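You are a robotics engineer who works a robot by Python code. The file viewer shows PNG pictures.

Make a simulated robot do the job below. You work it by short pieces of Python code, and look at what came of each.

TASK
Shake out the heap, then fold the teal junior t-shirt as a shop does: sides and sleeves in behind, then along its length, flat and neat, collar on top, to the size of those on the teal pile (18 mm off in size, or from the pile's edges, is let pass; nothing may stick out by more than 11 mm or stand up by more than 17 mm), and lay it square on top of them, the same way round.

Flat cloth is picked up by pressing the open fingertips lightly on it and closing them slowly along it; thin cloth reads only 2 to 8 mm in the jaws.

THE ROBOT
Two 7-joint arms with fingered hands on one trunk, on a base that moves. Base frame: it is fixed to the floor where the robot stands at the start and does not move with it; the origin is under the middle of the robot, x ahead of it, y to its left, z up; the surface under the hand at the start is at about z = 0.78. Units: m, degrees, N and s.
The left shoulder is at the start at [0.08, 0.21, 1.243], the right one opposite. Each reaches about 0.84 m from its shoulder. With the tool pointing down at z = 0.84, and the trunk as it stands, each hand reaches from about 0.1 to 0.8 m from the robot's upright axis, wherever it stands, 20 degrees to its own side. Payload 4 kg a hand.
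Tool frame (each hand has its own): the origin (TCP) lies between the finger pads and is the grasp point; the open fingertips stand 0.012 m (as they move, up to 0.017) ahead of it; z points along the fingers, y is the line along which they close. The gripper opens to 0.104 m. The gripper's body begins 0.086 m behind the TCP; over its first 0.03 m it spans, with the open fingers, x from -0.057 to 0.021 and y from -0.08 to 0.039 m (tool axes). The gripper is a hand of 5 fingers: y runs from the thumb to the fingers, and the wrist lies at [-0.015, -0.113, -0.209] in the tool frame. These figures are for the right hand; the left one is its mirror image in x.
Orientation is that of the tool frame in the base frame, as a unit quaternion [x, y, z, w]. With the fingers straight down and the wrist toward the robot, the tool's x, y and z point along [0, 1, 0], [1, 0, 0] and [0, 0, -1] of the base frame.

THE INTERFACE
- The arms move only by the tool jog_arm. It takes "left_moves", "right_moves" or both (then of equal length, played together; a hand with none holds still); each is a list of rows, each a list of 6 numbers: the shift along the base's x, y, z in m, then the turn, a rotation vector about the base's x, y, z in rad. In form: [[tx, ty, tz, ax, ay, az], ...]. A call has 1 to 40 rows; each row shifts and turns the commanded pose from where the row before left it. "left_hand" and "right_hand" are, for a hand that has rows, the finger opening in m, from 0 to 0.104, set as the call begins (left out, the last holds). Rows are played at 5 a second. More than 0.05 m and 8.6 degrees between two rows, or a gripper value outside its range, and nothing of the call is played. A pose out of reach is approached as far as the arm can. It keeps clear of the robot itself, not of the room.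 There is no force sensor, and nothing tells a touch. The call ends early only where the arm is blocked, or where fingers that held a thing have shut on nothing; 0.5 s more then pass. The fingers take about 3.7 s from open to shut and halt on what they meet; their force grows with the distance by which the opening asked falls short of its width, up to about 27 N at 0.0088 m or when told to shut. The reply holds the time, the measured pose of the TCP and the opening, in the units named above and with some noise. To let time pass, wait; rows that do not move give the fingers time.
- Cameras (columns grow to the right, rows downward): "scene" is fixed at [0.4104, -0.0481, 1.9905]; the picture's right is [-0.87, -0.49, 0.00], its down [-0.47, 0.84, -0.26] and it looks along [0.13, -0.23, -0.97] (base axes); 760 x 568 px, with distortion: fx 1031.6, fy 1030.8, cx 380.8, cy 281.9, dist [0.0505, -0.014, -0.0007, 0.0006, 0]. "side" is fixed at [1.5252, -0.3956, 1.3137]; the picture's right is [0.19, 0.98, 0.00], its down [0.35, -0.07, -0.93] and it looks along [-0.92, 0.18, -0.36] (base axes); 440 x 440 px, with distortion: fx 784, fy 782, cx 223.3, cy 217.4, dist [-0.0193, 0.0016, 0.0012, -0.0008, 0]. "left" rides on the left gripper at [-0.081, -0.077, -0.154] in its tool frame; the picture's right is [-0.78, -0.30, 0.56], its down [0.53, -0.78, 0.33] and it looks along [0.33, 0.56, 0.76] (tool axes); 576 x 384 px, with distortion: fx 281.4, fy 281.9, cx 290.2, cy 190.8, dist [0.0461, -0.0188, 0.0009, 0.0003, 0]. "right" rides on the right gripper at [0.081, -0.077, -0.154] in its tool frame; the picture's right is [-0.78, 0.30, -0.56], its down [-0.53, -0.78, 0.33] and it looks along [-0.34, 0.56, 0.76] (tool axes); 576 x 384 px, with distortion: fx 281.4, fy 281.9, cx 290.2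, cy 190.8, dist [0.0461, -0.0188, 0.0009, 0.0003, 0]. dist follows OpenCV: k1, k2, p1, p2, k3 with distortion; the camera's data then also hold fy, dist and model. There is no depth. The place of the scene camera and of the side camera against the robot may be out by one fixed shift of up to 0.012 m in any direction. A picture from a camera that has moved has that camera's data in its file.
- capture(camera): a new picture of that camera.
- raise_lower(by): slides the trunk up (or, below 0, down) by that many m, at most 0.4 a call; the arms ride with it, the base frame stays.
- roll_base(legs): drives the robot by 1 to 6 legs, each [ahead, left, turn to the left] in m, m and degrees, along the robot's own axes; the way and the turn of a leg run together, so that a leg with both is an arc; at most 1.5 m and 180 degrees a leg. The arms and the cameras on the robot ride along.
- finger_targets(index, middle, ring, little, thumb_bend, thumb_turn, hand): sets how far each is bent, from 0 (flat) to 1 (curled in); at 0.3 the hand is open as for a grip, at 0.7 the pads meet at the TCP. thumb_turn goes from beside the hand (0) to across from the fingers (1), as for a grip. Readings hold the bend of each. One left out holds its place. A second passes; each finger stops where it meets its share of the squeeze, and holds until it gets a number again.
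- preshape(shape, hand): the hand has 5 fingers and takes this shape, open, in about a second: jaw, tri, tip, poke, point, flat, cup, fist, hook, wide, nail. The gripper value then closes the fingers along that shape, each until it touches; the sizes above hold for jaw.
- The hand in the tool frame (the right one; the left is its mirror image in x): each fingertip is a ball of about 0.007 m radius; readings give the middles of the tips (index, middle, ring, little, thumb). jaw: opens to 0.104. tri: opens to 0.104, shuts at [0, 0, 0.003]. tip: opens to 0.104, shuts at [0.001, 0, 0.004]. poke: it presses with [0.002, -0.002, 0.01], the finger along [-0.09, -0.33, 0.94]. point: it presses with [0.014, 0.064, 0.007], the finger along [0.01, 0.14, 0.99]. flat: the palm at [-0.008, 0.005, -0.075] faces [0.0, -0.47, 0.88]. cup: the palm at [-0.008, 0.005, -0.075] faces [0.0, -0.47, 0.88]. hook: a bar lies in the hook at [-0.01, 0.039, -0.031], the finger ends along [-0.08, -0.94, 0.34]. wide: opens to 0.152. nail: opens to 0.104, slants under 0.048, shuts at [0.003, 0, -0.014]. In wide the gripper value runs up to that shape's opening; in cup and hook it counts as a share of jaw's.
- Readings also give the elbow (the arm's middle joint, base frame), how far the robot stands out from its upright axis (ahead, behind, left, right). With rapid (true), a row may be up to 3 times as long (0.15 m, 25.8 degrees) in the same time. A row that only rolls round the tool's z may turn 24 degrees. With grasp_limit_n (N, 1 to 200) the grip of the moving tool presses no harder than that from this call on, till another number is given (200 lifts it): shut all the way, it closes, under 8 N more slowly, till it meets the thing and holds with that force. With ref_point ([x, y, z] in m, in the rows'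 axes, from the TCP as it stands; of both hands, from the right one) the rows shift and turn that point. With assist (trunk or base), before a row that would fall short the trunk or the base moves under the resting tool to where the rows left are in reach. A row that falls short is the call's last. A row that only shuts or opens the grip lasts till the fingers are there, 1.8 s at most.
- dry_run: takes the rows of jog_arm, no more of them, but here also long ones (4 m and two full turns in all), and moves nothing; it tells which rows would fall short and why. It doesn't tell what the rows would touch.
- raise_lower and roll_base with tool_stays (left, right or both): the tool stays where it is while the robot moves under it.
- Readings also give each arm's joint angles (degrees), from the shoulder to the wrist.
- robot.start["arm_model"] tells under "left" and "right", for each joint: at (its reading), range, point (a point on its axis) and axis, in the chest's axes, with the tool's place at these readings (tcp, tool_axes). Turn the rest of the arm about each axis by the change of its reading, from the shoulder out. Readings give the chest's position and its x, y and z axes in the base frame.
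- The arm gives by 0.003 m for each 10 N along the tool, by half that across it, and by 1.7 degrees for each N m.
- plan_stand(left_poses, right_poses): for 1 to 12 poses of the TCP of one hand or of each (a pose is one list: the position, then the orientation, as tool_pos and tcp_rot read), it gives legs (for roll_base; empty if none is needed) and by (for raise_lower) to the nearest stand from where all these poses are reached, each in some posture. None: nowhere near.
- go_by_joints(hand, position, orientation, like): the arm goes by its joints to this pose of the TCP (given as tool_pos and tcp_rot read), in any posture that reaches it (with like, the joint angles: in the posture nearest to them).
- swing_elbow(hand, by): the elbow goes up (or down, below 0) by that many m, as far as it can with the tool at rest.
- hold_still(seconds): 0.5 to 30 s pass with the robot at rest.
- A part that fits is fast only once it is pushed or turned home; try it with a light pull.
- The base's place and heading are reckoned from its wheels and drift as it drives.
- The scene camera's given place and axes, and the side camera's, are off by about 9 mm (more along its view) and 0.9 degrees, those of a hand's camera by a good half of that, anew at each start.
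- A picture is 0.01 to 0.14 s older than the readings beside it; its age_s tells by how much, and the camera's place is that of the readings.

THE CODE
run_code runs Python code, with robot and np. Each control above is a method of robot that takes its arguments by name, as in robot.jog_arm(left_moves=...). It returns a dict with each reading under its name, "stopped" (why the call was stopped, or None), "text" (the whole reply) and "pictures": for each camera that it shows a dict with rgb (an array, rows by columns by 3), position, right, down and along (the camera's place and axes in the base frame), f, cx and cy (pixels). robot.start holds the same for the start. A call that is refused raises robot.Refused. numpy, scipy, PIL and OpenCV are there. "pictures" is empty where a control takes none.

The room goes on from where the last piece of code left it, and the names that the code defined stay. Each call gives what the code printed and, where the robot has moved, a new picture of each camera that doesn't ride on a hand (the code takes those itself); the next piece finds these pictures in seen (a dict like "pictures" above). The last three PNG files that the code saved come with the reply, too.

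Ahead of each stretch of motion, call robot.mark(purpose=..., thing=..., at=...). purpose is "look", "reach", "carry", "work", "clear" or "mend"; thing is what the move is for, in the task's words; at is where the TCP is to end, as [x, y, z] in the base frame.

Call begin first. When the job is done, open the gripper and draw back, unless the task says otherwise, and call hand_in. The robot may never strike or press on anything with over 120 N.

Request:
begin()

```text
The code runs in /workdir/runs/start0.
t: 0.0
left_tool_pos: [0.5934, -0.0455, 1.0979]
left_tcp_rot: [0.707, 0.707, 0.0, -0.001]
left_opening: 0.1037
left_shape: jaw
left_bend: [0.3, 0.3, 0.3, 0.3, 0.3, 0.97]
left_fingertips: [[-0.0062, 0.0582, 0.0026], [0.0112, 0.0591, 0.0042], [0.0275, 0.0597, 0.0002], [0.0428, 0.0568, -0.0189], [0.0005, -0.0586, 0.0023]]
left_joint angles: [-26.3, 63.3, -8.3, 70.1, -11.5, -100.7, 26.7]
left_elbow: [0.314, 0.098, 1.091]
right_tool_pos: [0.3347, -0.3621, 0.9977]
right_tcp_rot: [0.708, 0.706, 0.001, -0.002]
right_opening: 0.1037
right_shape: jaw
right_bend: [0.3, 0.3, 0.3, 0.3, 0.3, 0.97]
right_fingertips: [[0.0061, 0.0579, 0.0023], [-0.0107, 0.059, 0.0043], [-0.0276, 0.0597, -0.0001], [-0.0435, 0.0577, -0.0197], [0.0003, -0.0591, 0.0025]]
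right_joint angles: [95.2, 23.6, -50.7, 129.6, 43.8, -106.0, -14.7]
right_elbow: [0.055, -0.316, 0.963]
trunk travel left (down, up): [-0.618, 0.222]
robot x, y, heading: [-0.001, 0.0015, -0.2]
stands out: [0.67, 0.27, 0.3, 0.42]
chest position: [0.0028, -0.0015, 1.2434]
chest axes: [[1.0, 0.0, -0.0022], [0.0, 1.0, 0.0012], [0.0022, -0.0012, 1.0]]
at 0 s; pictures: scene, side
```

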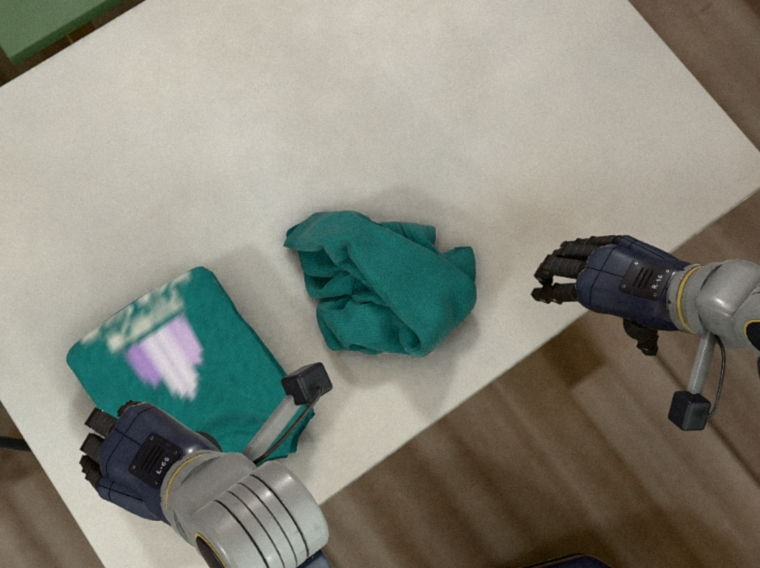

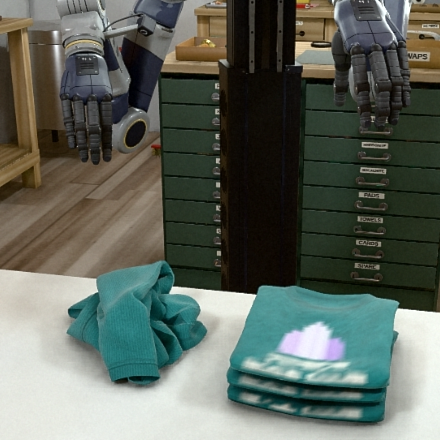

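```python
import numpy as np, cv2, json
from PIL import Image
print(robot.start.keys())
for k,v in robot.start.items():
    if k not in ('pictures','text'): print(k, v)
for k,p in robot.start['pictures'].items():
    print(k,{a:b for a,b in p.items() if a!='rgb'})
r=robot.capture(camera='left'); print(r.keys()); print(r['text'])
pl=r['pictures']['left']
r=robot.capture(camera='right'); pr=r['pictures']['right']
print({a:b for a,b in pr.items() if a!='rgb'})
Image.fromarray(pl['rgb']).resize((1152,768),Image.LANCZOS).save('l.png')
Image.fromarray(pr['rgb']).resize((1152,768),Image.LANCZOS).save('r.png')
```

```text
dict_keys(['stopped', 'text', 't', 'left_tool_pos', 'left_tcp_rot', 'left_opening', 'left_shape', 'left_bend', 'left_fingertips', 'left_joint angles', 'left_elbow', 'right_tool_pos', 'right_tcp_rot', 'right_opening', 'right_shape', 'right_bend', 'right_fingertips', 'right_joint angles', 'right_elbow', 'trunk travel left (down, up)', 'robot x, y, heading', 'stands out', 'chest position', 'chest axes', 'pictures', 'arm_model'])
stopped None
t 0.0
left_tool_pos [0.5934, -0.0455, 1.0979]
left_tcp_rot [0.707, 0.707, 0.0, -0.001]
left_opening 0.1037
left_shape jaw
left_bend [0.3, 0.3, 0.3, 0.3, 0.3, 0.97]
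left_fingertips [[-0.0062, 0.0582, 0.0026], [0.0112, 0.0591, 0.0042], [0.0275, 0.0597, 0.0002], [0.0428, 0.0568, -0.0189], [0.0005, -0.0586, 0.0023]]
left_joint angles [-26.3, 63.3, -8.3, 70.1, -11.5, -100.7, 26.7]
left_elbow [0.314, 0.098, 1.091]
right_tool_pos [0.3347, -0.3621, 0.9977]
right_tcp_rot [0.708, 0.706, 0.001, -0.002]
right_opening 0.1037
right_shape jaw
right_bend [0.3, 0.3, 0.3, 0.3, 0.3, 0.97]
right_fingertips [[0.0061, 0.0579, 0.0023], [-0.0107, 0.059, 0.0043], [-0.0276, 0.0597, -0.0001], [-0.0435, 0.0577, -0.0197], [0.0003, -0.0591, 0.0025]]
right_joint angles [95.2, 23.6, -50.7, 129.6, 43.8, -106.0, -14.7]
right_elbow [0.055, -0.316, 0.963]
trunk travel left (down, up) [-0.618, 0.222]
robot x, y, heading [-0.001, 0.0015, -0.2]
stands out [0.67, 0.27, 0.3, 0.42]
chest position [0.0028, -0.0015, 1.2434]
chest axes [[1.0, 0.0, -0.0022], [0.0, 1.0, 0.0012], [0.0022, -0.0012, 1.0]]
arm_model {'left': {'at': [-26.26, 63.26, -8.28, 70.07, -11.53, -100.73, 26.68], 'range': [[-107.0, 107.0], [-66.0, 124.0], [-147.0, 147.0], [2.0, 147.0], [-164.0, 164.0], [-115.0, 115.0], [-172.0, 172.0]], 'point': [[0.0771, 0.2116, 0.07], [0.0772, 0.2115, 0.0], [0.1494, 0.1759, -0.0403], [0.3111, 0.0993, -0.152], [0.3547, 0.0623, -0.0723], [0.4745, -0.0276, 0.0662], [0.5168, -0.0276, 0.0104]], 'axis': [[-0.0022, 0.0012, 1.0], [-0.4424, -0.8968, 0.0001], [-0.8019, 0.3956, 0.4477], [-0.4956, -0.859, -0.1286], [-0.5871, 0.4404, -0.6792], [-0.3577, -0.8938, -0.2704], [-0.6042, 0.0007, 0.7969]], 'slides': [False, False, False, False, False, False, False], 'tcp': [0.5886, -0.0427, -0.1427], 'tool_axes': [[-0.0001, 1.0, -0.001], [1.0, 0.0002, 0.0029], [0.0029, -0.001, -1.0]]}, 'right': {'at': [95.22, 23.56, -50.67, 129.6, 43.81, -106.0, -14.68], 'range': [[-107.0, 107.0], [-66.0, 124.0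], [-147.0, 147.0], [2.0, 147.0], [-164.0, 164.0], [-115.0, 115.0], [-172.0, 172.0]], 'point': [[0.0771, -0.2084, 0.0705], [0.0772, -0.2085, 0.0005], [0.0742, -0.2444, -0.0819], [0.0526, -0.3152, -0.2795], [0.0991, -0.3244, -0.1936], [0.2163, -0.3744, -0.0343], [0.2585, -0.3745, -0.0901]], 'axis': [[0.0022, -0.0012, -1.0], [-0.9958, 0.091, -0.0023], [-0.0343, -0.3992, -0.9162], [-0.6964, -0.648, 0.3084], [0.5742, -0.2453, 0.7811], [-0.2045, -0.9668, -0.1533], [0.6038, -0.0014, -0.7972]], 'slides': [False, False, False, False, False, False, False], 'tcp': [0.3303, -0.3597, -0.2432], 'tool_axes': [[0.0026, 1.0, 0.0002], [1.0, -0.0026, 0.0025], [0.0025, 0.0002, -1.0]]}}
scene {'position': array([ 0.4104, -0.0481,  1.9905]), 'right': array([-0.8744, -0.4852,  0.    ]), 'down': array([-0.4685,  0.8444, -0.2597]), 'along': array([ 0.126 , -0.2271, -0.9657]), 'f': 1031.6, 'cx': 380.8, 'cy': 281.9, 'fy': 1030.8, 'dist': array([ 0.0505, -0.014 , -0.0007,  0.0006,  0.    ]), 'model': 'radial', 'age_s': 0.022}
right {'position': array([ 0.2583, -0.2808,  1.1528]), 'right': array([ 0.2948, -0.7786,  0.5541]), 'down': array([-0.7787, -0.5318, -0.3329]), 'along': array([ 0.5538, -0.3333, -0.763 ]), 'f': 281.4, 'cx': 290.2, 'cy': 190.8, 'fy': 281.9, 'dist': array([ 0.0461, -0.0188,  0.0009,  0.0003,  0.    ]), 'model': 'radial', 'age_s': 0.027}
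left {'position': array([ 0.5169, -0.1272,  1.2514]), 'right': array([-0.2964, -0.7753, -0.5577]), 'down': array([-0.7773,  0.5351, -0.3309]), 'along': array([ 0.5549,  0.3354, -0.7613]), 'f': 281.4, 'cx': 290.2, 'cy': 190.8, 'fy': 281.9, 'dist': array([ 0.0461, -0.0188,  0.0009,  0.0003,  0.    ]), 'model': 'radial', 'age_s': 0.027}
side {'position': array([ 1.5252, -0.3956,  1.3137]), 'right': array([0.1938, 0.981 , 0.    ]), 'down': array([ 0.3512, -0.0694, -0.9337]), 'along': array([-0.916,  0.181, -0.358]), 'f': 784.0, 'cx': 223.3, 'cy': 217.4, 'fy': 782.0, 'dist': array([-0.0193,  0.0016,  0.0012, -0.0008,  0.    ]), 'model': 'radial', 'age_s': 0.047}
dict_keys(['stopped', 'text', 'taken', 'pictures'])
taken
{'position': array([ 0.2583, -0.2808,  1.1528]), 'right': array([ 0.2948, -0.7786,  0.5541]), 'down': array([-0.7787, -0.5318, -0.3329]), 'along': array([ 0.5538, -0.3333, -0.763 ]), 'f': 281.4, 'cx': 290.2, 'cy': 190.8, 'fy': 281.9, 'dist': array([ 0.0461, -0.0188,  0.0009,  0.0003,  0.    ]), 'model': 'radial', 'age_s': 0.027}
at 0 s; pictures: l.png, r.png
```

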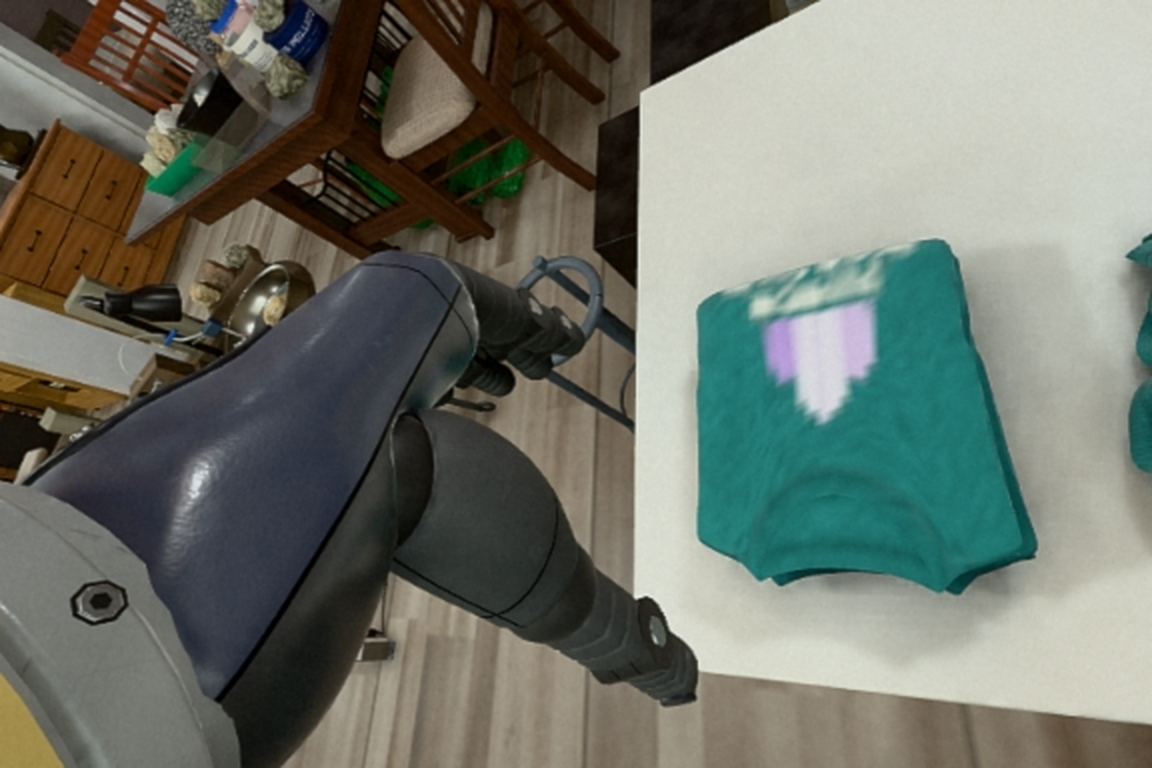

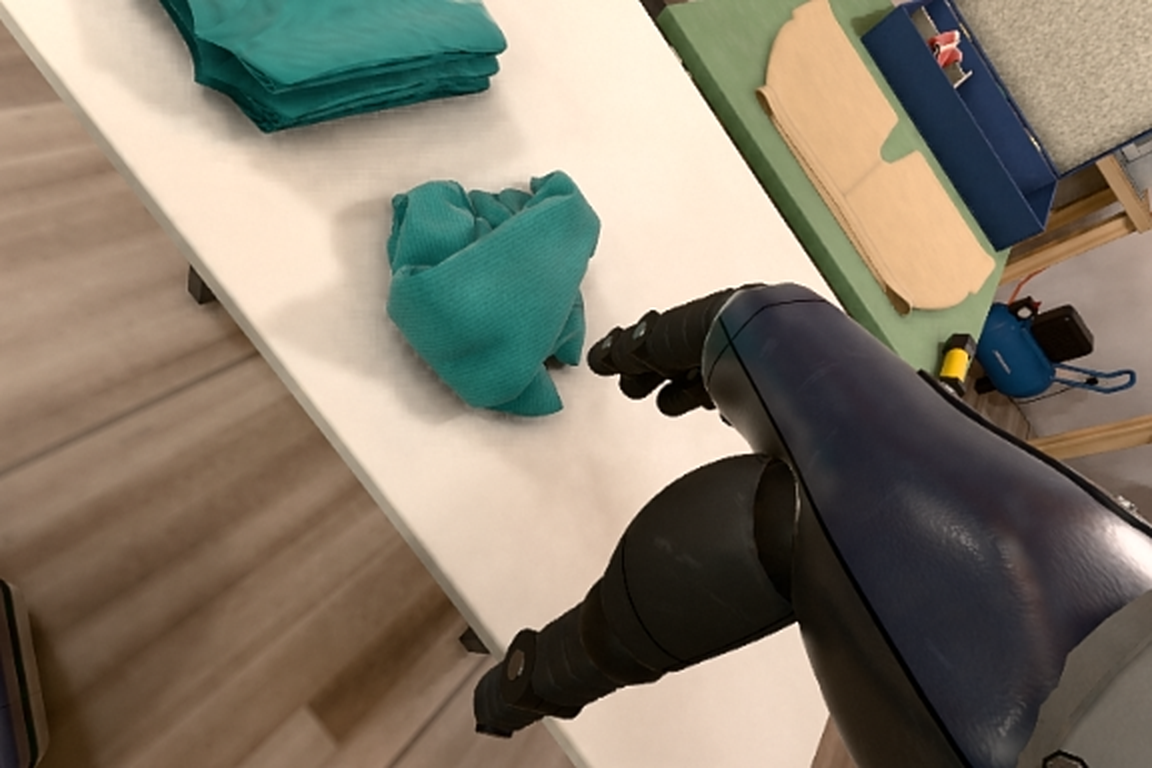

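```python
def K_(p): return np.array([[p['f'],0,p['cx']],[0,p.get('fy',p['f']),p['cy']],[0,0,1.]])
def R_(p):
    R=np.array([p['right'],p['down'],p['along']],float)
    u,s,vt=np.linalg.svd(R); return u@vt
def proj(p,X):
    X=np.asarray(X,float).reshape(-1,3)
    c=(X-p['position'])@R_(p).T
    x=c[:,0]/c[:,2]; y=c[:,1]/c[:,2]
    k1,k2,p1,p2,k3=p['dist']
    r2=x*x+y*y; f=1+k1*r2+k2*r2*r2+k3*r2**3
    xd=x*f+2*p1*x*y+p2*(r2+2*x*x); yd=y*f+p1*(r2+2*y*y)+2*p2*x*y
    uv=np.stack([p['f']*xd+p['cx'],p.get('fy',p['f'])*yd+p['cy']],1)
    uv[(c[:,2]<=0)|(r2>2.5)]=-1e4
    return uv
def ray(p,uv):
    uv=np.asarray(uv,float).reshape(-1,1,2)
    n=cv2.undistortPoints(uv,K_(p),np.array(p['dist'])).reshape(-1,2)
    d=np.c_[n,np.ones(len(n))]@R_(p)
    return d/np.linalg.norm(d,axis=1,keepdims=True)
def onz(p,uv,z):
    d=ray(p,uv); t=(z-p['position'][2])/d[:,2]
    return p['position']+d*t[:,None]
def tri(ps,uvs):
    A=np.zeros((3,3));b=np.zeros(3);ds=[]
    for p,uv in zip(ps,uvs):
        d=ray(p,uv)[0];M=np.eye(3)-np.outer(d,d);A+=M;b+=M@p['position'];ds.append(M)
    X=np.linalg.solve(A,b)
    return X,[float(np.linalg.norm(M@(X-p['position']))) for M,p in zip(ds,ps)]
def ortho(p,z=0.78,xr=(0.25,1.15),yr=(-0.8,0.4),s=1000,grid=0.1,fn=None):
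    # up = +x, left = +y
    H=int(round((xr[1]-xr[0])*s));W=int(round((yr[1]-yr[0])*s))
    xs=xr[1]-np.arange(H)/s; ys=yr[1]-np.arange(W)/s
    XX,YY=np.meshgrid(xs,ys,indexing='ij')
    uv=proj(p,np.stack([XX.ravel(),YY.ravel(),np.full(XX.size,z)],1)).astype(np.float32)
    im=cv2.remap(p['rgb'],uv[:,0].reshape(H,W),uv[:,1].reshape(H,W),cv2.INTER_CUBIC)
    im=np.ascontiguousarray(im)
    if grid:
        ov=im.copy()
        for x in np.arange(np.ceil(xr[0]/grid-1e-6)*grid,xr[1]+1e-9,grid):
            v=int(round((xr[1]-x)*s));cv2.line(ov,(0,v),(W,v),(255,0,0),1)
        for y in np.arange(np.ceil(yr[0]/grid-1e-6)*grid,yr[1]+1e-9,grid):
            u=int(round((yr[1]-y)*s));cv2.line(ov,(u,0),(u,H),(255,0,0),1)
        im=cv2.addWeighted(im,0.7,ov,0.3,0)
        for x in np.arange(np.ceil(xr[0]/grid-1e-6)*grid,xr[1]+1e-9,grid):
            v=int(round((xr[1]-x)*s));cv2.putText(im,'%.2f'%x,(2,v-2),0,0.45,(255,0,0),1,cv2.LINE_AA)
        for y in np.arange(np.ceil(yr[0]/grid-1e-6)*grid,yr[1]+1e-9,grid):
            u=int(round((yr[1]-y)*s));cv2.putText(im,'%.2f'%y,(u+2,12),0,0.45,(255,0,0),1,cv2.LINE_AA)
    if fn: Image.fromarray(im).save(fn)
    return im
def crop(p,box,k,fn=None,gam=1.0):
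    im=Image.fromarray(p['rgb']).crop(box); im=im.resize((int(im.width*k),int(im.height*k)),Image.BICUBIC)
    a=np.array(im)
    if gam!=1: a=(255*(a/255.)**gam).astype(np.uint8)
    if fn: Image.fromarray(a).save(fn)
    return a
S0=robot.start['pictures']['scene']; D0=robot.start['pictures']['side']; L0=pl; R0=pr
ortho(S0,fn='a.png'); ortho(L0,fn='b.png'); ortho(R0,fn='c.png')
```

```text
at 0 s; pictures: a.png, b.png, c.png
```

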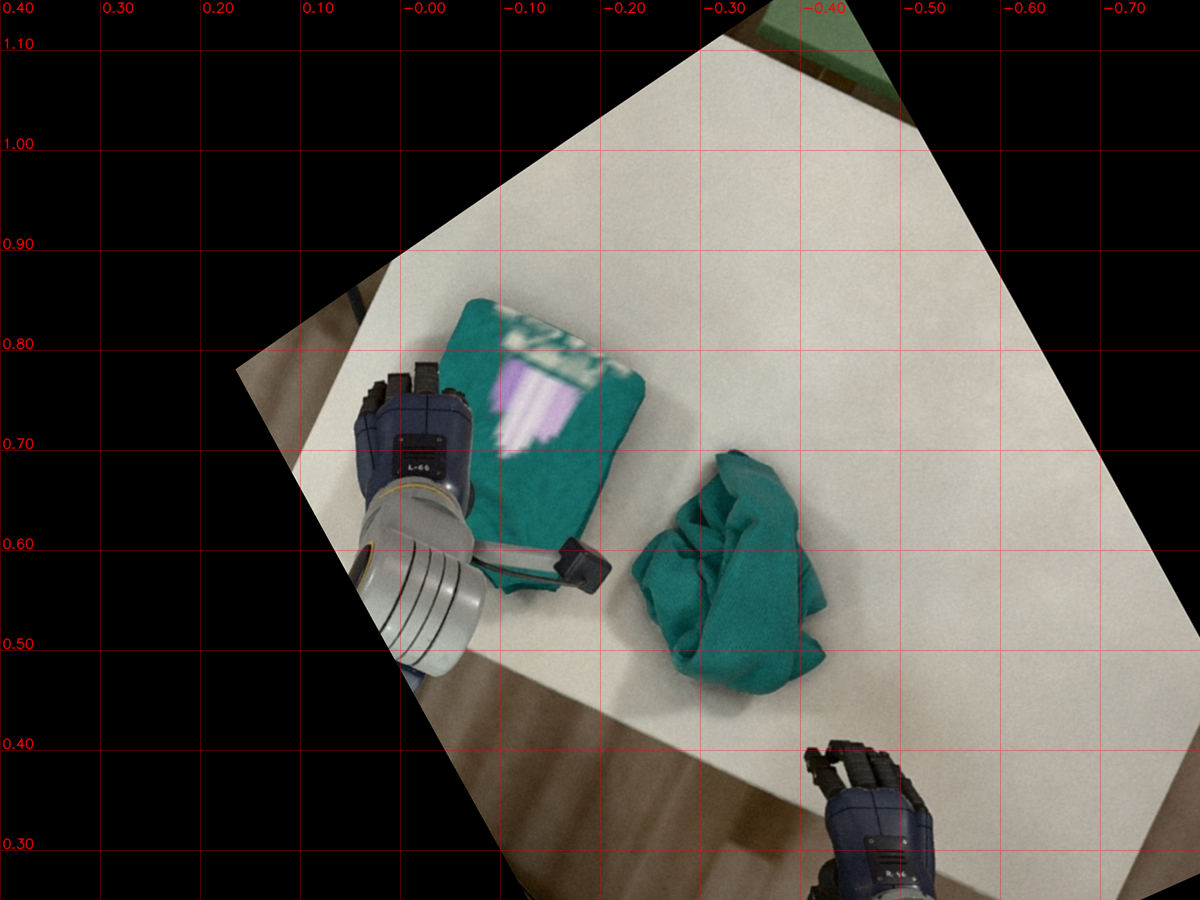

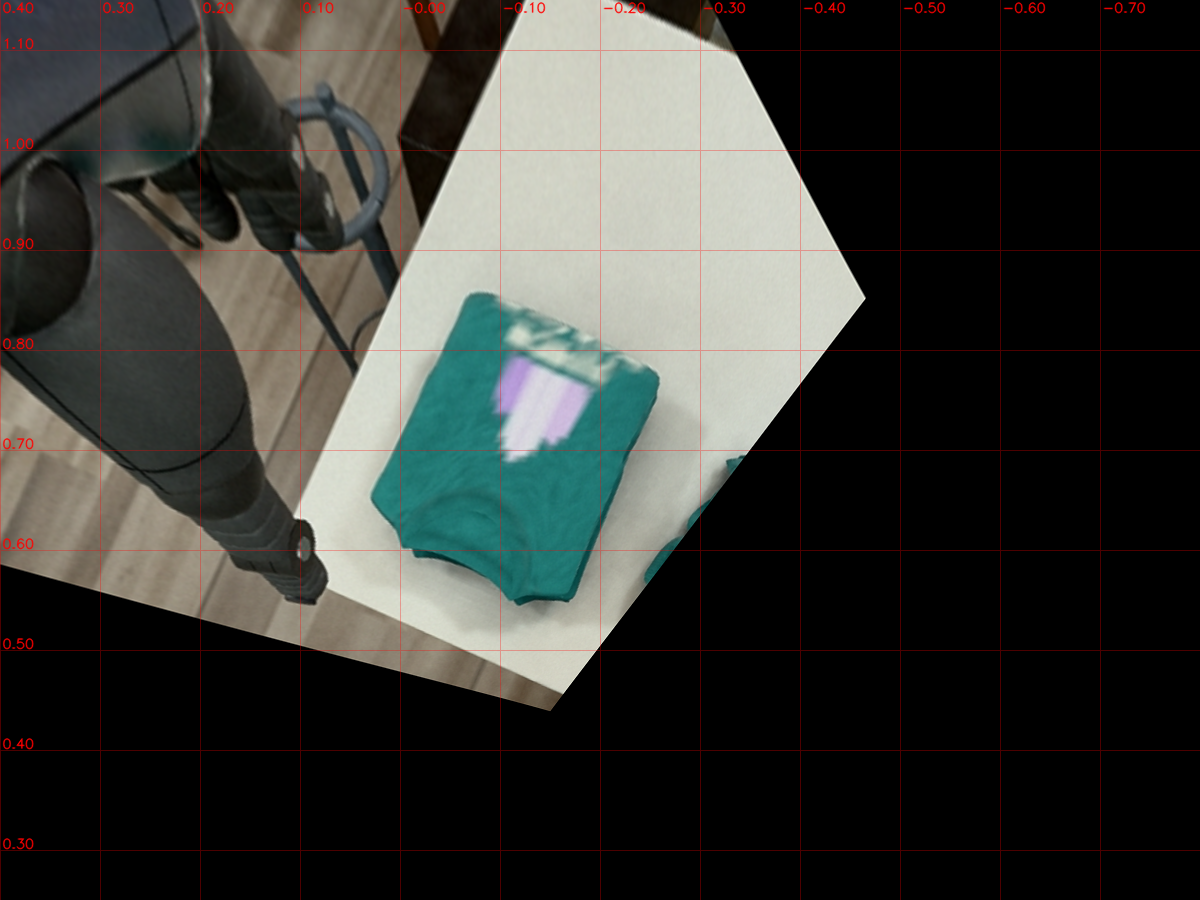

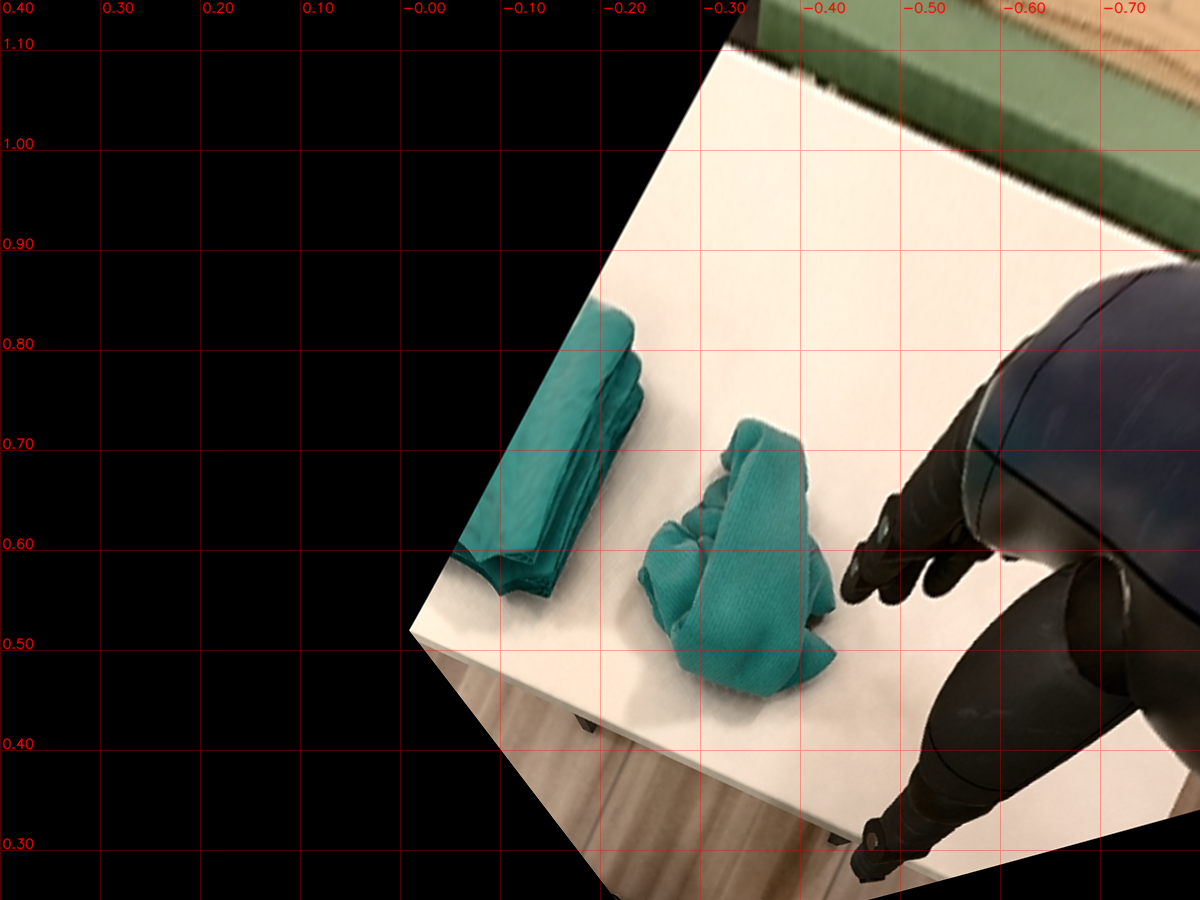

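```python
def avgcap(cam,n=6):
    ps=[robot.capture(camera=cam)['pictures'][cam] for i in range(n)]
    p=dict(ps[-1]); p['rgb']=np.mean([q['rgb'].astype(np.float32) for q in ps],0).round().astype(np.uint8)
    for k in ('position','right','down','along'): p[k]=np.mean([q[k] for q in ps],0)
    return p
S0=avgcap('scene');D0=avgcap('side');L0=avgcap('left');R0=avgcap('right')
crop(S0,(265,190,495,380),5,'a.png',0.7)
crop(D0,(50,240,420,440),3.4,'b.png',0.8)
crop(R0,(70,0,320,220),4.5,'c.png',0.8)
print(robot.capture(camera='side')['text'])
```

```text
taken
at 0 s; pictures: a.png, b.png, c.png
```

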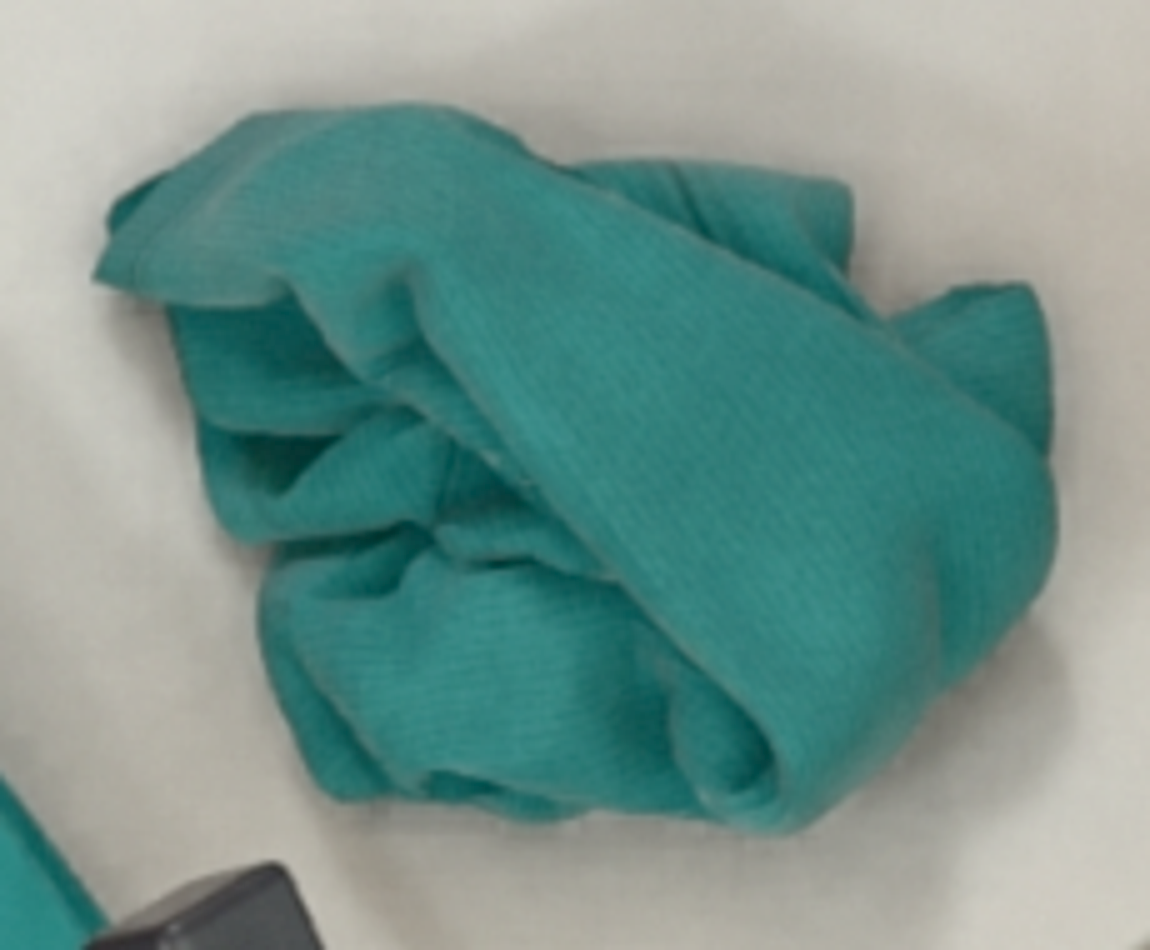

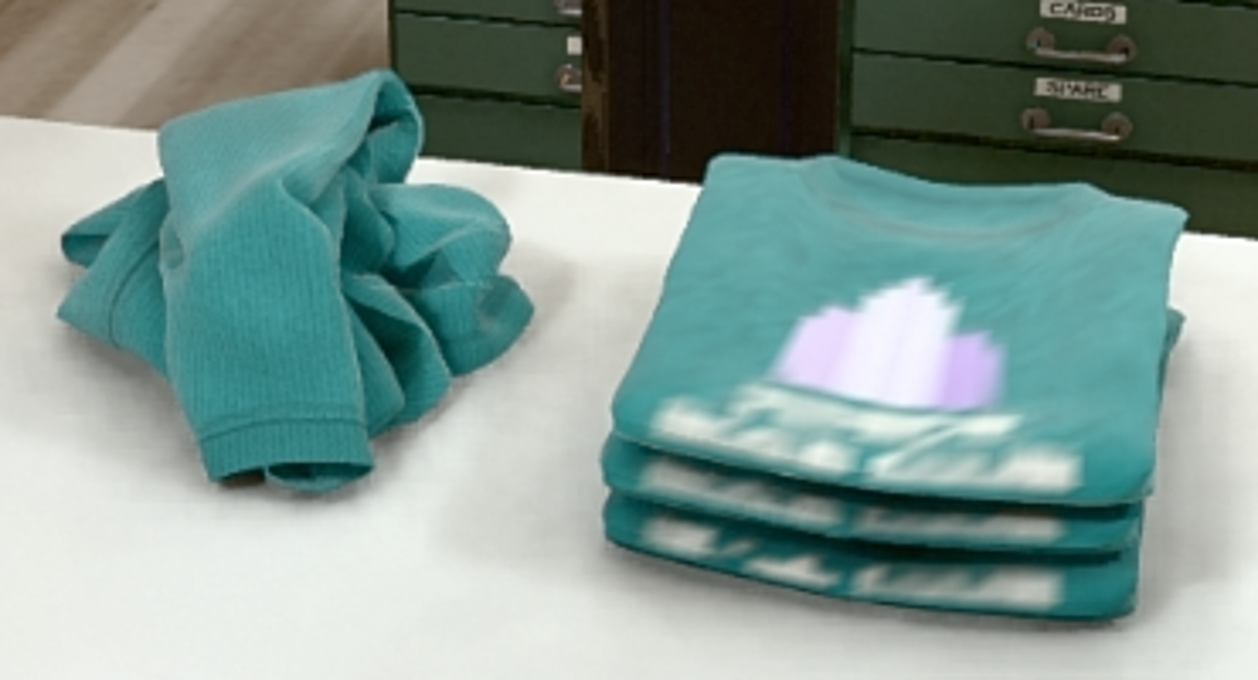

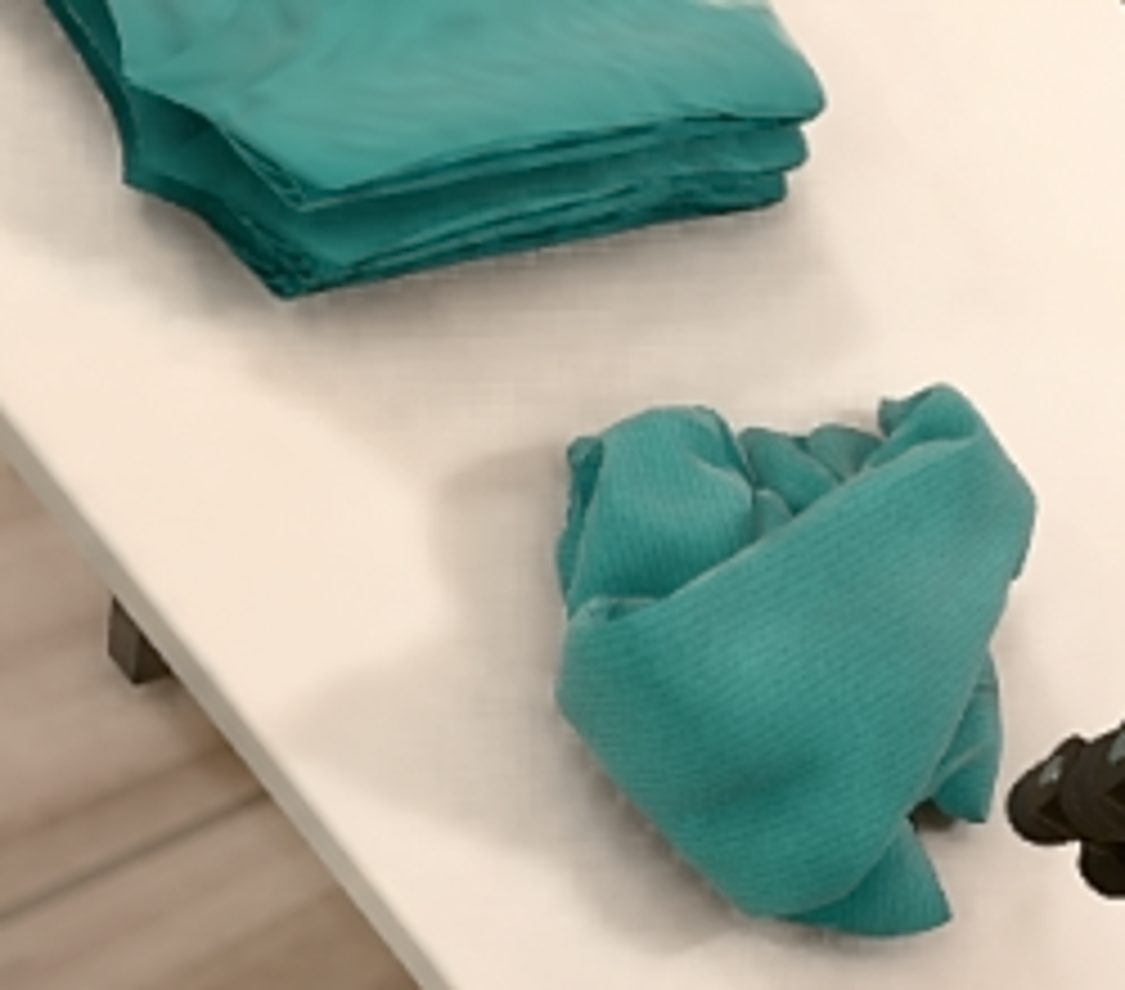

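```python
th=np.radians(-25.0); U=np.array([np.cos(th),np.sin(th),0]);V=np.array([-np.sin(th),np.cos(th),0])
def uv_(X): X=np.atleast_2d(X); return np.c_[X@U,X@V,X[:,2]].round(3)
print('legs on floor',uv_(onz(R0,[(100,152),(236,327)],0.0)))
for z in (0.1,0.2,0.3,0.4): print('base corner',z,onz(R0,[(3,292),(22,365)],z).round(3), onz(S0,[(575,556),(530,565),(608,567)],z).round(3))
# hem corner points
s=lambda u,v:(265+u/5-0.4,190+v/5-0.4); d=lambda u,v:(50+u/3.4-0.35,240+v/3.4-0.35); rr=lambda u,v:(70+u/4.5-0.39,v/4.5-0.39)
print(tri([S0,D0],[s(93,278),d(373,466)]))
print(tri([S0,D0],[s(252,114),d(212,478)]))
print(tri([S0,D0,R0],[s(1030,285),d(62,240),rr(950,918)]))
print(tri([S0,D0,R0],[s(850,185),d(57,316),rr(985,821)]))
print(tri([S0,D0],[s(780,830),d(388,70)]))
crop(L0,(320,90,540,320),4.5,'a.png',0.8)
crop(S0,(50,250,330,480),4,'b.png',0.8)
crop(D0,(0,0,440,200),2.8,'c.png',0.7)
```

```text
legs on floor [[ 0.683  0.309  0.   ]
 [ 0.689 -0.532  0.   ]]
base corner 0.1 [[ 0.251 -0.093  0.1  ]
 [ 0.125 -0.231  0.1  ]] [[ 0.115 -0.221  0.1  ]
 [ 0.177 -0.168  0.1  ]
 [ 0.056 -0.232  0.1  ]]
base corner 0.2 [[ 0.252 -0.111  0.2  ]
 [ 0.138 -0.236  0.2  ]] [[ 0.13  -0.212  0.2  ]
 [ 0.189 -0.162  0.2  ]
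 [ 0.075 -0.223  0.2  ]]
base corner 0.3 [[ 0.252 -0.129  0.3  ]
 [ 0.151 -0.241  0.3  ]] [[ 0.146 -0.202  0.3  ]
 [ 0.202 -0.156  0.3  ]
 [ 0.094 -0.213  0.3  ]]
base corner 0.4 [[ 0.253 -0.147  0.4  ]
 [ 0.163 -0.245  0.4  ]] [[ 0.162 -0.193  0.4  ]
 [ 0.214 -0.149  0.4  ]
 [ 0.113 -0.203  0.4  ]]
(array([ 0.69471037, -0.31306782,  0.78484481]), [0.0013244829586601145, 0.0013244829586602114])
(array([ 0.6829919 , -0.37024628,  0.77946978]), [0.001042604025128901, 0.001042604025128982])
(array([ 0.49284049, -0.42557895,  0.78536445]), [0.001929666683102772, 0.005644571712169323, 0.007532487654477809])
(array([ 0.54439307, -0.42870463,  0.77729355]), [0.0012642497799694966, 0.0055415447638602535, 0.006739606837186446])
(array([ 0.47784982, -0.27108672,  0.84190695]), [0.006580886659105838, 0.006580886659105896])
at 0 s; pictures: a.png, b.png, c.png
```

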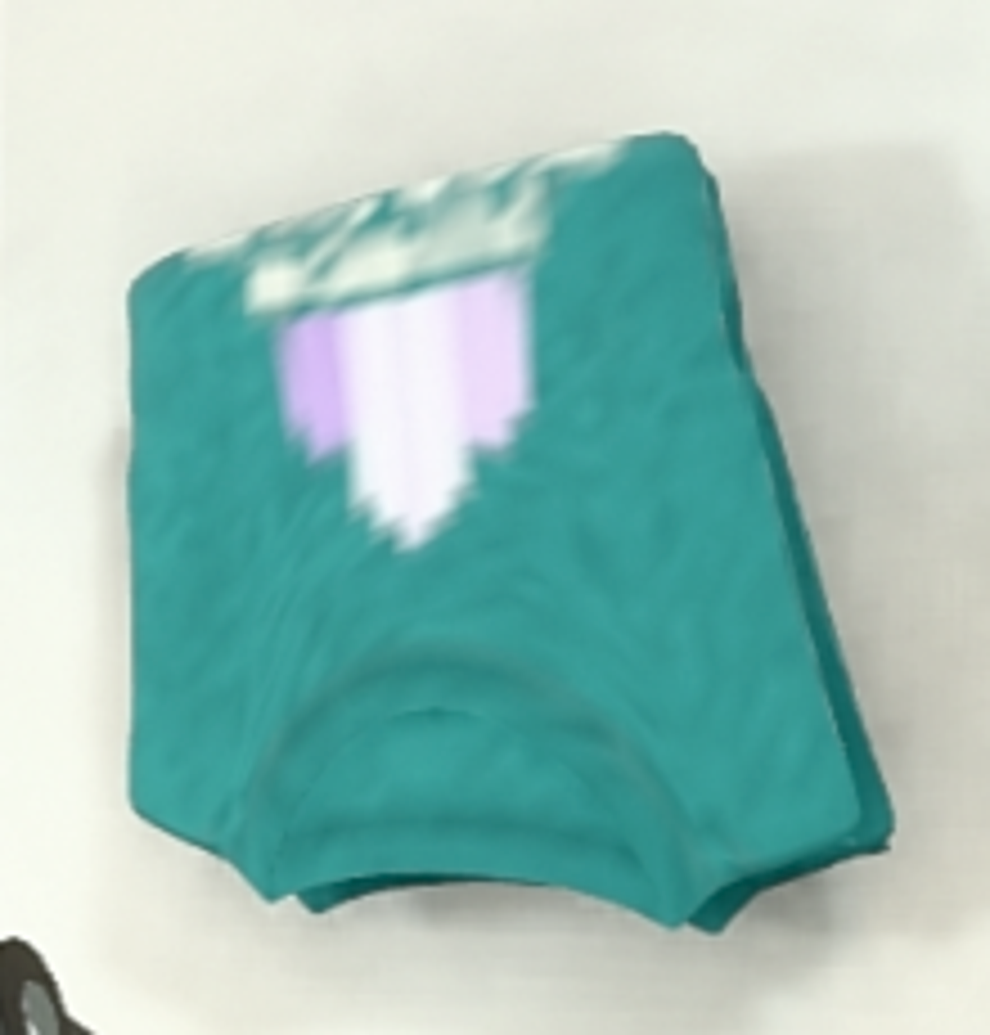

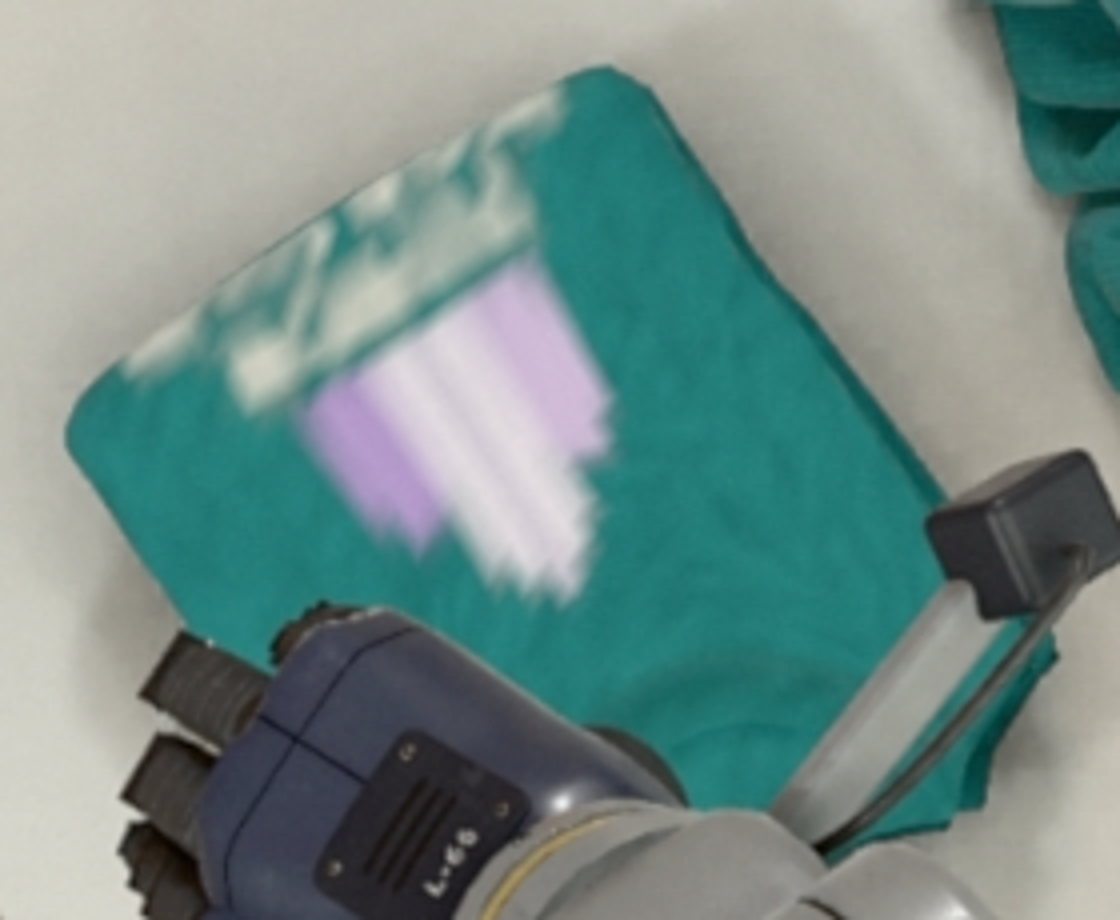

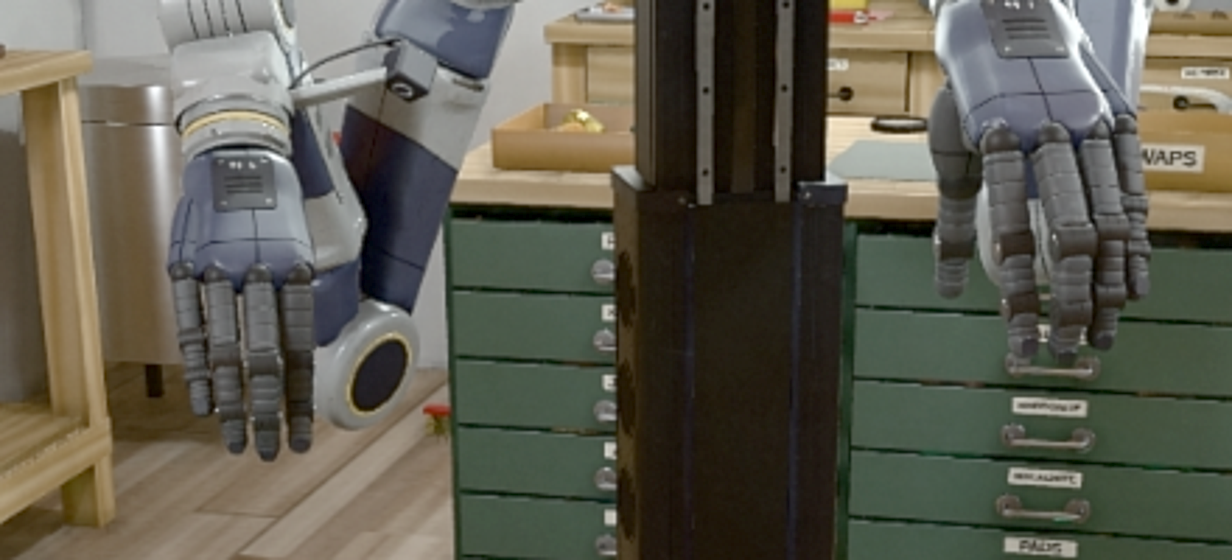

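```python
from scipy.spatial.transform import Rotation as Ro, Slerp
from scipy.optimize import least_squares
AM=robot.start['arm_model']
def fk(h,q,full=False):
    m=AM[h]; R=np.eye(3); t=np.zeros(3); pts=[]
    for i in range(7):
        a=np.array(m['axis'][i]);a/=np.linalg.norm(a);p=np.array(m['point'][i])
        pts.append(R@p+t)
        Ri=Ro.from_rotvec(a*np.radians(q[i]-m['at'][i])).as_matrix()
        t=R@(p-Ri@p)+t; R=R@Ri
    P=R@np.array(m['tcp'])+t; Rt=R@np.array(m['tool_axes']).T
    return (P,Rt,np.array(pts)) if full else (P,Rt)
Rdown=np.array([[0,1,0],[1,0,0],[0,0,-1.]]).T
def ori(yaw=0,pitch=0,roll=0):
    # in robot/table axes; pitch>0: fingers swing forward; yaw>0: to the left; roll about the hand's forward axis
    return (Ro.from_euler('z',yaw,degrees=True)*Ro.from_euler('x',roll,degrees=True)*Ro.from_euler('y',-pitch,degrees=True)).as_matrix()@Rdown
def ik(h,P,Rt,q0=None,n=4):
    m=AM[h];rg=np.array(m['range']);best=None
    rs=np.random.RandomState(0)
    for k in range(n):
        q=np.array(q0 if q0 is not None else m['at'],float)+(rs.randn(7)*30 if k else 0)
        q=np.clip(q,rg[:,0]+3,rg[:,1]-3)
        def f(q):
            p,R=fk(h,q);return np.r_[(p-P)*1000,Ro.from_matrix(R@Rt.T).as_rotvec()*200]
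        s=least_squares(f,q,bounds=(rg[:,0]+2,rg[:,1]-2),max_nfev=40)
        if best is None or s.cost<best.cost:best=s
        if s.cost<0.5:break
    return best.x.round(0),round(float(np.sqrt(2*best.cost)),1)
P,Rt,pts=fk('right',AM['right']['at'],True)
print(np.linalg.norm(pts[3]-pts[1]),np.linalg.norm(pts[5]-pts[3]))
for cz in (1.243,1.1):
  for (x,y,yaw) in [(0.7,-0.2,0),(0.75,-0.2,0),(0.8,-0.2,0),(0.75,-0.1,30),(0.75,0.0,45),(0.7,-0.1,90),(0.3,-0.2,0),(0.3,-0.1,45),(0.3,0.0,90)]:
    print(cz,x,y,yaw,ik('right',np.array([x,y,0.79-cz]),ori(yaw),n=2))
print(uv_(onz(D0,[(35,187)],0)))
```

```text
0.3006493805082592 0.30070811429025324
1.243 0.7 -0.2 0 (array([ 14.,  53., -50.,  32.,  29., -41.,  16.]), 0.0)
1.243 0.75 -0.2 0 (array([  2.,  64., -34.,   4.,  32., -29.,   2.]), 9.8)
1.243 0.8 -0.2 0 (array([  1.,  64., -20.,   4.,  17., -24.,   3.]), 48.0)
1.243 0.75 -0.1 30 (array([ -4.,  64., -15.,   4.,  40., -32., -42.]), 26.7)
1.243 0.75 0.0 45 (array([-12.,  64.,   8.,   4.,  24., -32., -53.]), 48.8)
1.243 0.7 -0.1 90 (array([   1.,   66.,  -26.,    4.,   65.,  -61., -104.]), 56.7)
1.243 0.3 -0.2 0 (array([ 46., -40., -19., 119.,  11., -50., -39.]), 0.0)
1.243 0.3 -0.1 45 (array([ 47., -33., -30., 115.,  19., -72., -71.]), 0.0)
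1.243 0.3 0.0 90 (array([ 49.,   0., -72.,  97.,  34., -85., -67.]), 13.1)
1.1 0.7 -0.2 0 (array([ 27.,  73., -80.,  53.,  52., -54.,  31.]), 0.0)
1.1 0.75 -0.2 0 (array([ 20.,  69., -66.,  41.,  44., -52.,  23.]), 15.7)
1.1 0.8 -0.2 0 (array([  2.,  79., -54.,   4.,  53., -41.,   2.]), 14.3)
1.1 0.75 -0.1 30 (array([  1.,  76., -48.,  13.,  63., -51., -28.]), 0.0)
1.1 0.75 0.0 45 (array([ -5.,  56., -21.,  46.,  28., -54., -24.]), 63.4)
1.1 0.7 -0.1 90 (array([  2.,  79., -30.,   4.,  67., -78., -95.]), 31.2)
1.1 0.3 -0.2 0 (array([ 59., -36., -40., 144.,  -3., -82., -32.]), 0.0)
1.1 0.3 -0.1 45 (array([  67.,  -16.,  -66.,  134.,   14., -106.,  -45.]), 13.4)
1.1 0.3 0.0 90 (array([ 34.,  21., -65., 117.,  50., -97., -37.]), 4.6)
[[-1.975 -1.592  0.   ]]
at 0 s; pictures: none, as the robot has not moved
```

```python
RT=np.array([U,V,[0,0,1]]).T   # table axes -> base axes
toB=lambda p: RT@np.asarray(p,float)
toT=lambda p: RT.T@np.asarray(p,float)
robot.mark(purpose='reach',thing='teal t-shirt heap',at=[float(x) for x in toB([0.82,-0.245,1.098])])
r=robot.roll_base(legs=[[0.183,-0.247,-24.8]])
print(r['text'])
```

```text
t: 2.7
left_tool_pos: [0.6463, -0.5666, 1.0982]
left_tcp_rot: [0.841, 0.541, 0.001, -0.002]
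left_opening: 0.1037
left_shape: jaw
left_bend: [0.3, 0.3, 0.3, 0.3, 0.3, 0.97]
left_fingertips: [[-0.0062, 0.0582, 0.0026], [0.0112, 0.0591, 0.0042], [0.0275, 0.0597, 0.0002], [0.0428, 0.0568, -0.0189], [0.0005, -0.0586, 0.0023]]
left_joint angles: [-26.3, 63.3, -8.3, 70.0, -11.5, -100.8, 26.6]
left_elbow: [0.451, -0.32, 1.091]
right_tool_pos: [0.2798, -0.7476, 0.9979]
right_tcp_rot: [0.842, 0.54, 0.001, -0.002]
right_opening: 0.1037
right_shape: jaw
right_bend: [0.3, 0.3, 0.3, 0.3, 0.3, 0.97]
right_fingertips: [[0.0061, 0.0579, 0.0023], [-0.0107, 0.059, 0.0043], [-0.0276, 0.0597, -0.0001], [-0.0435, 0.0577, -0.0197], [0.0003, -0.0591, 0.0025]]
right_joint angles: [95.1, 23.8, -50.6, 129.5, 43.9, -106.0, -14.5]
right_elbow: [0.044, -0.59, 0.964]
trunk travel left (down, up): [-0.618, 0.222]
robot x, y, heading: [0.1249, -0.2815, -24.5]
stands out: [0.67, 0.27, 0.3, 0.42]
chest position: [0.1272, -0.2816, 1.2434]
chest axes: [[0.9099, -0.4149, -0.0023], [0.4149, 0.9099, 0.0015], [0.0014, -0.0023, 1.0]]
at 3 s; pictures: scene, side
```

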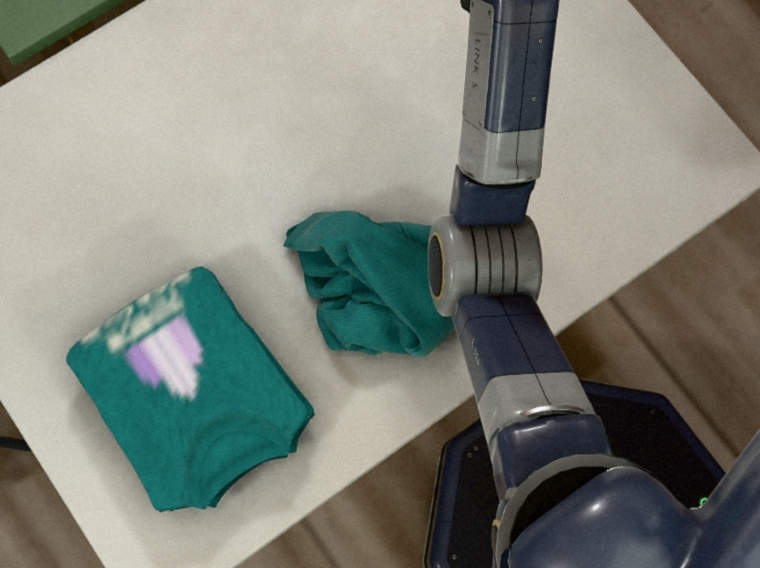

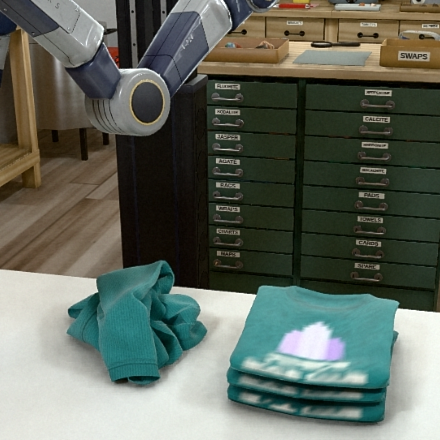

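```python
last=r
def T(p):
    q=dict(p)
    for k in ('position','right','down','along'): q[k]=toT(p[k])
    return q
CAL={}  # camera -> (dpos in cam axes, rotvec in cam axes)
def cal(p,cam,c=None):
    c=CAL.get(cam) if c is None else c
    if c is None: return p
    q=dict(p);R=R_(p);q['position']=p['position']+R.T@c[:3]
    R2=Ro.from_rotvec(c[3:6]).as_matrix().T@R
    q['right'],q['down'],q['along']=R2
    return q
def raw(cam,n=3):
    p=T(avgcap(cam,n));p['cam']=cam;return p
def cap(cam,n=3): 
    p=raw(cam,n);q=cal(p,cam);q['raw']=p;return q
S1=raw('scene',6);D1=raw('side',6);L1=raw('left',6);R1=raw('right',6)
S0,D0,L0,R0=[T(p) for p in (S0,D0,L0,R0)]
XR=(0.40,1.2);YR=(-0.6,0.45)
ortho(S1,xr=XR,yr=YR,fn='a.png')
crop(L1,(0,0,576,384),2,'b.png');crop(R1,(0,0,576,384),2,'c.png')
```

```text
at 3 s; pictures: a.png, b.png, c.png
```

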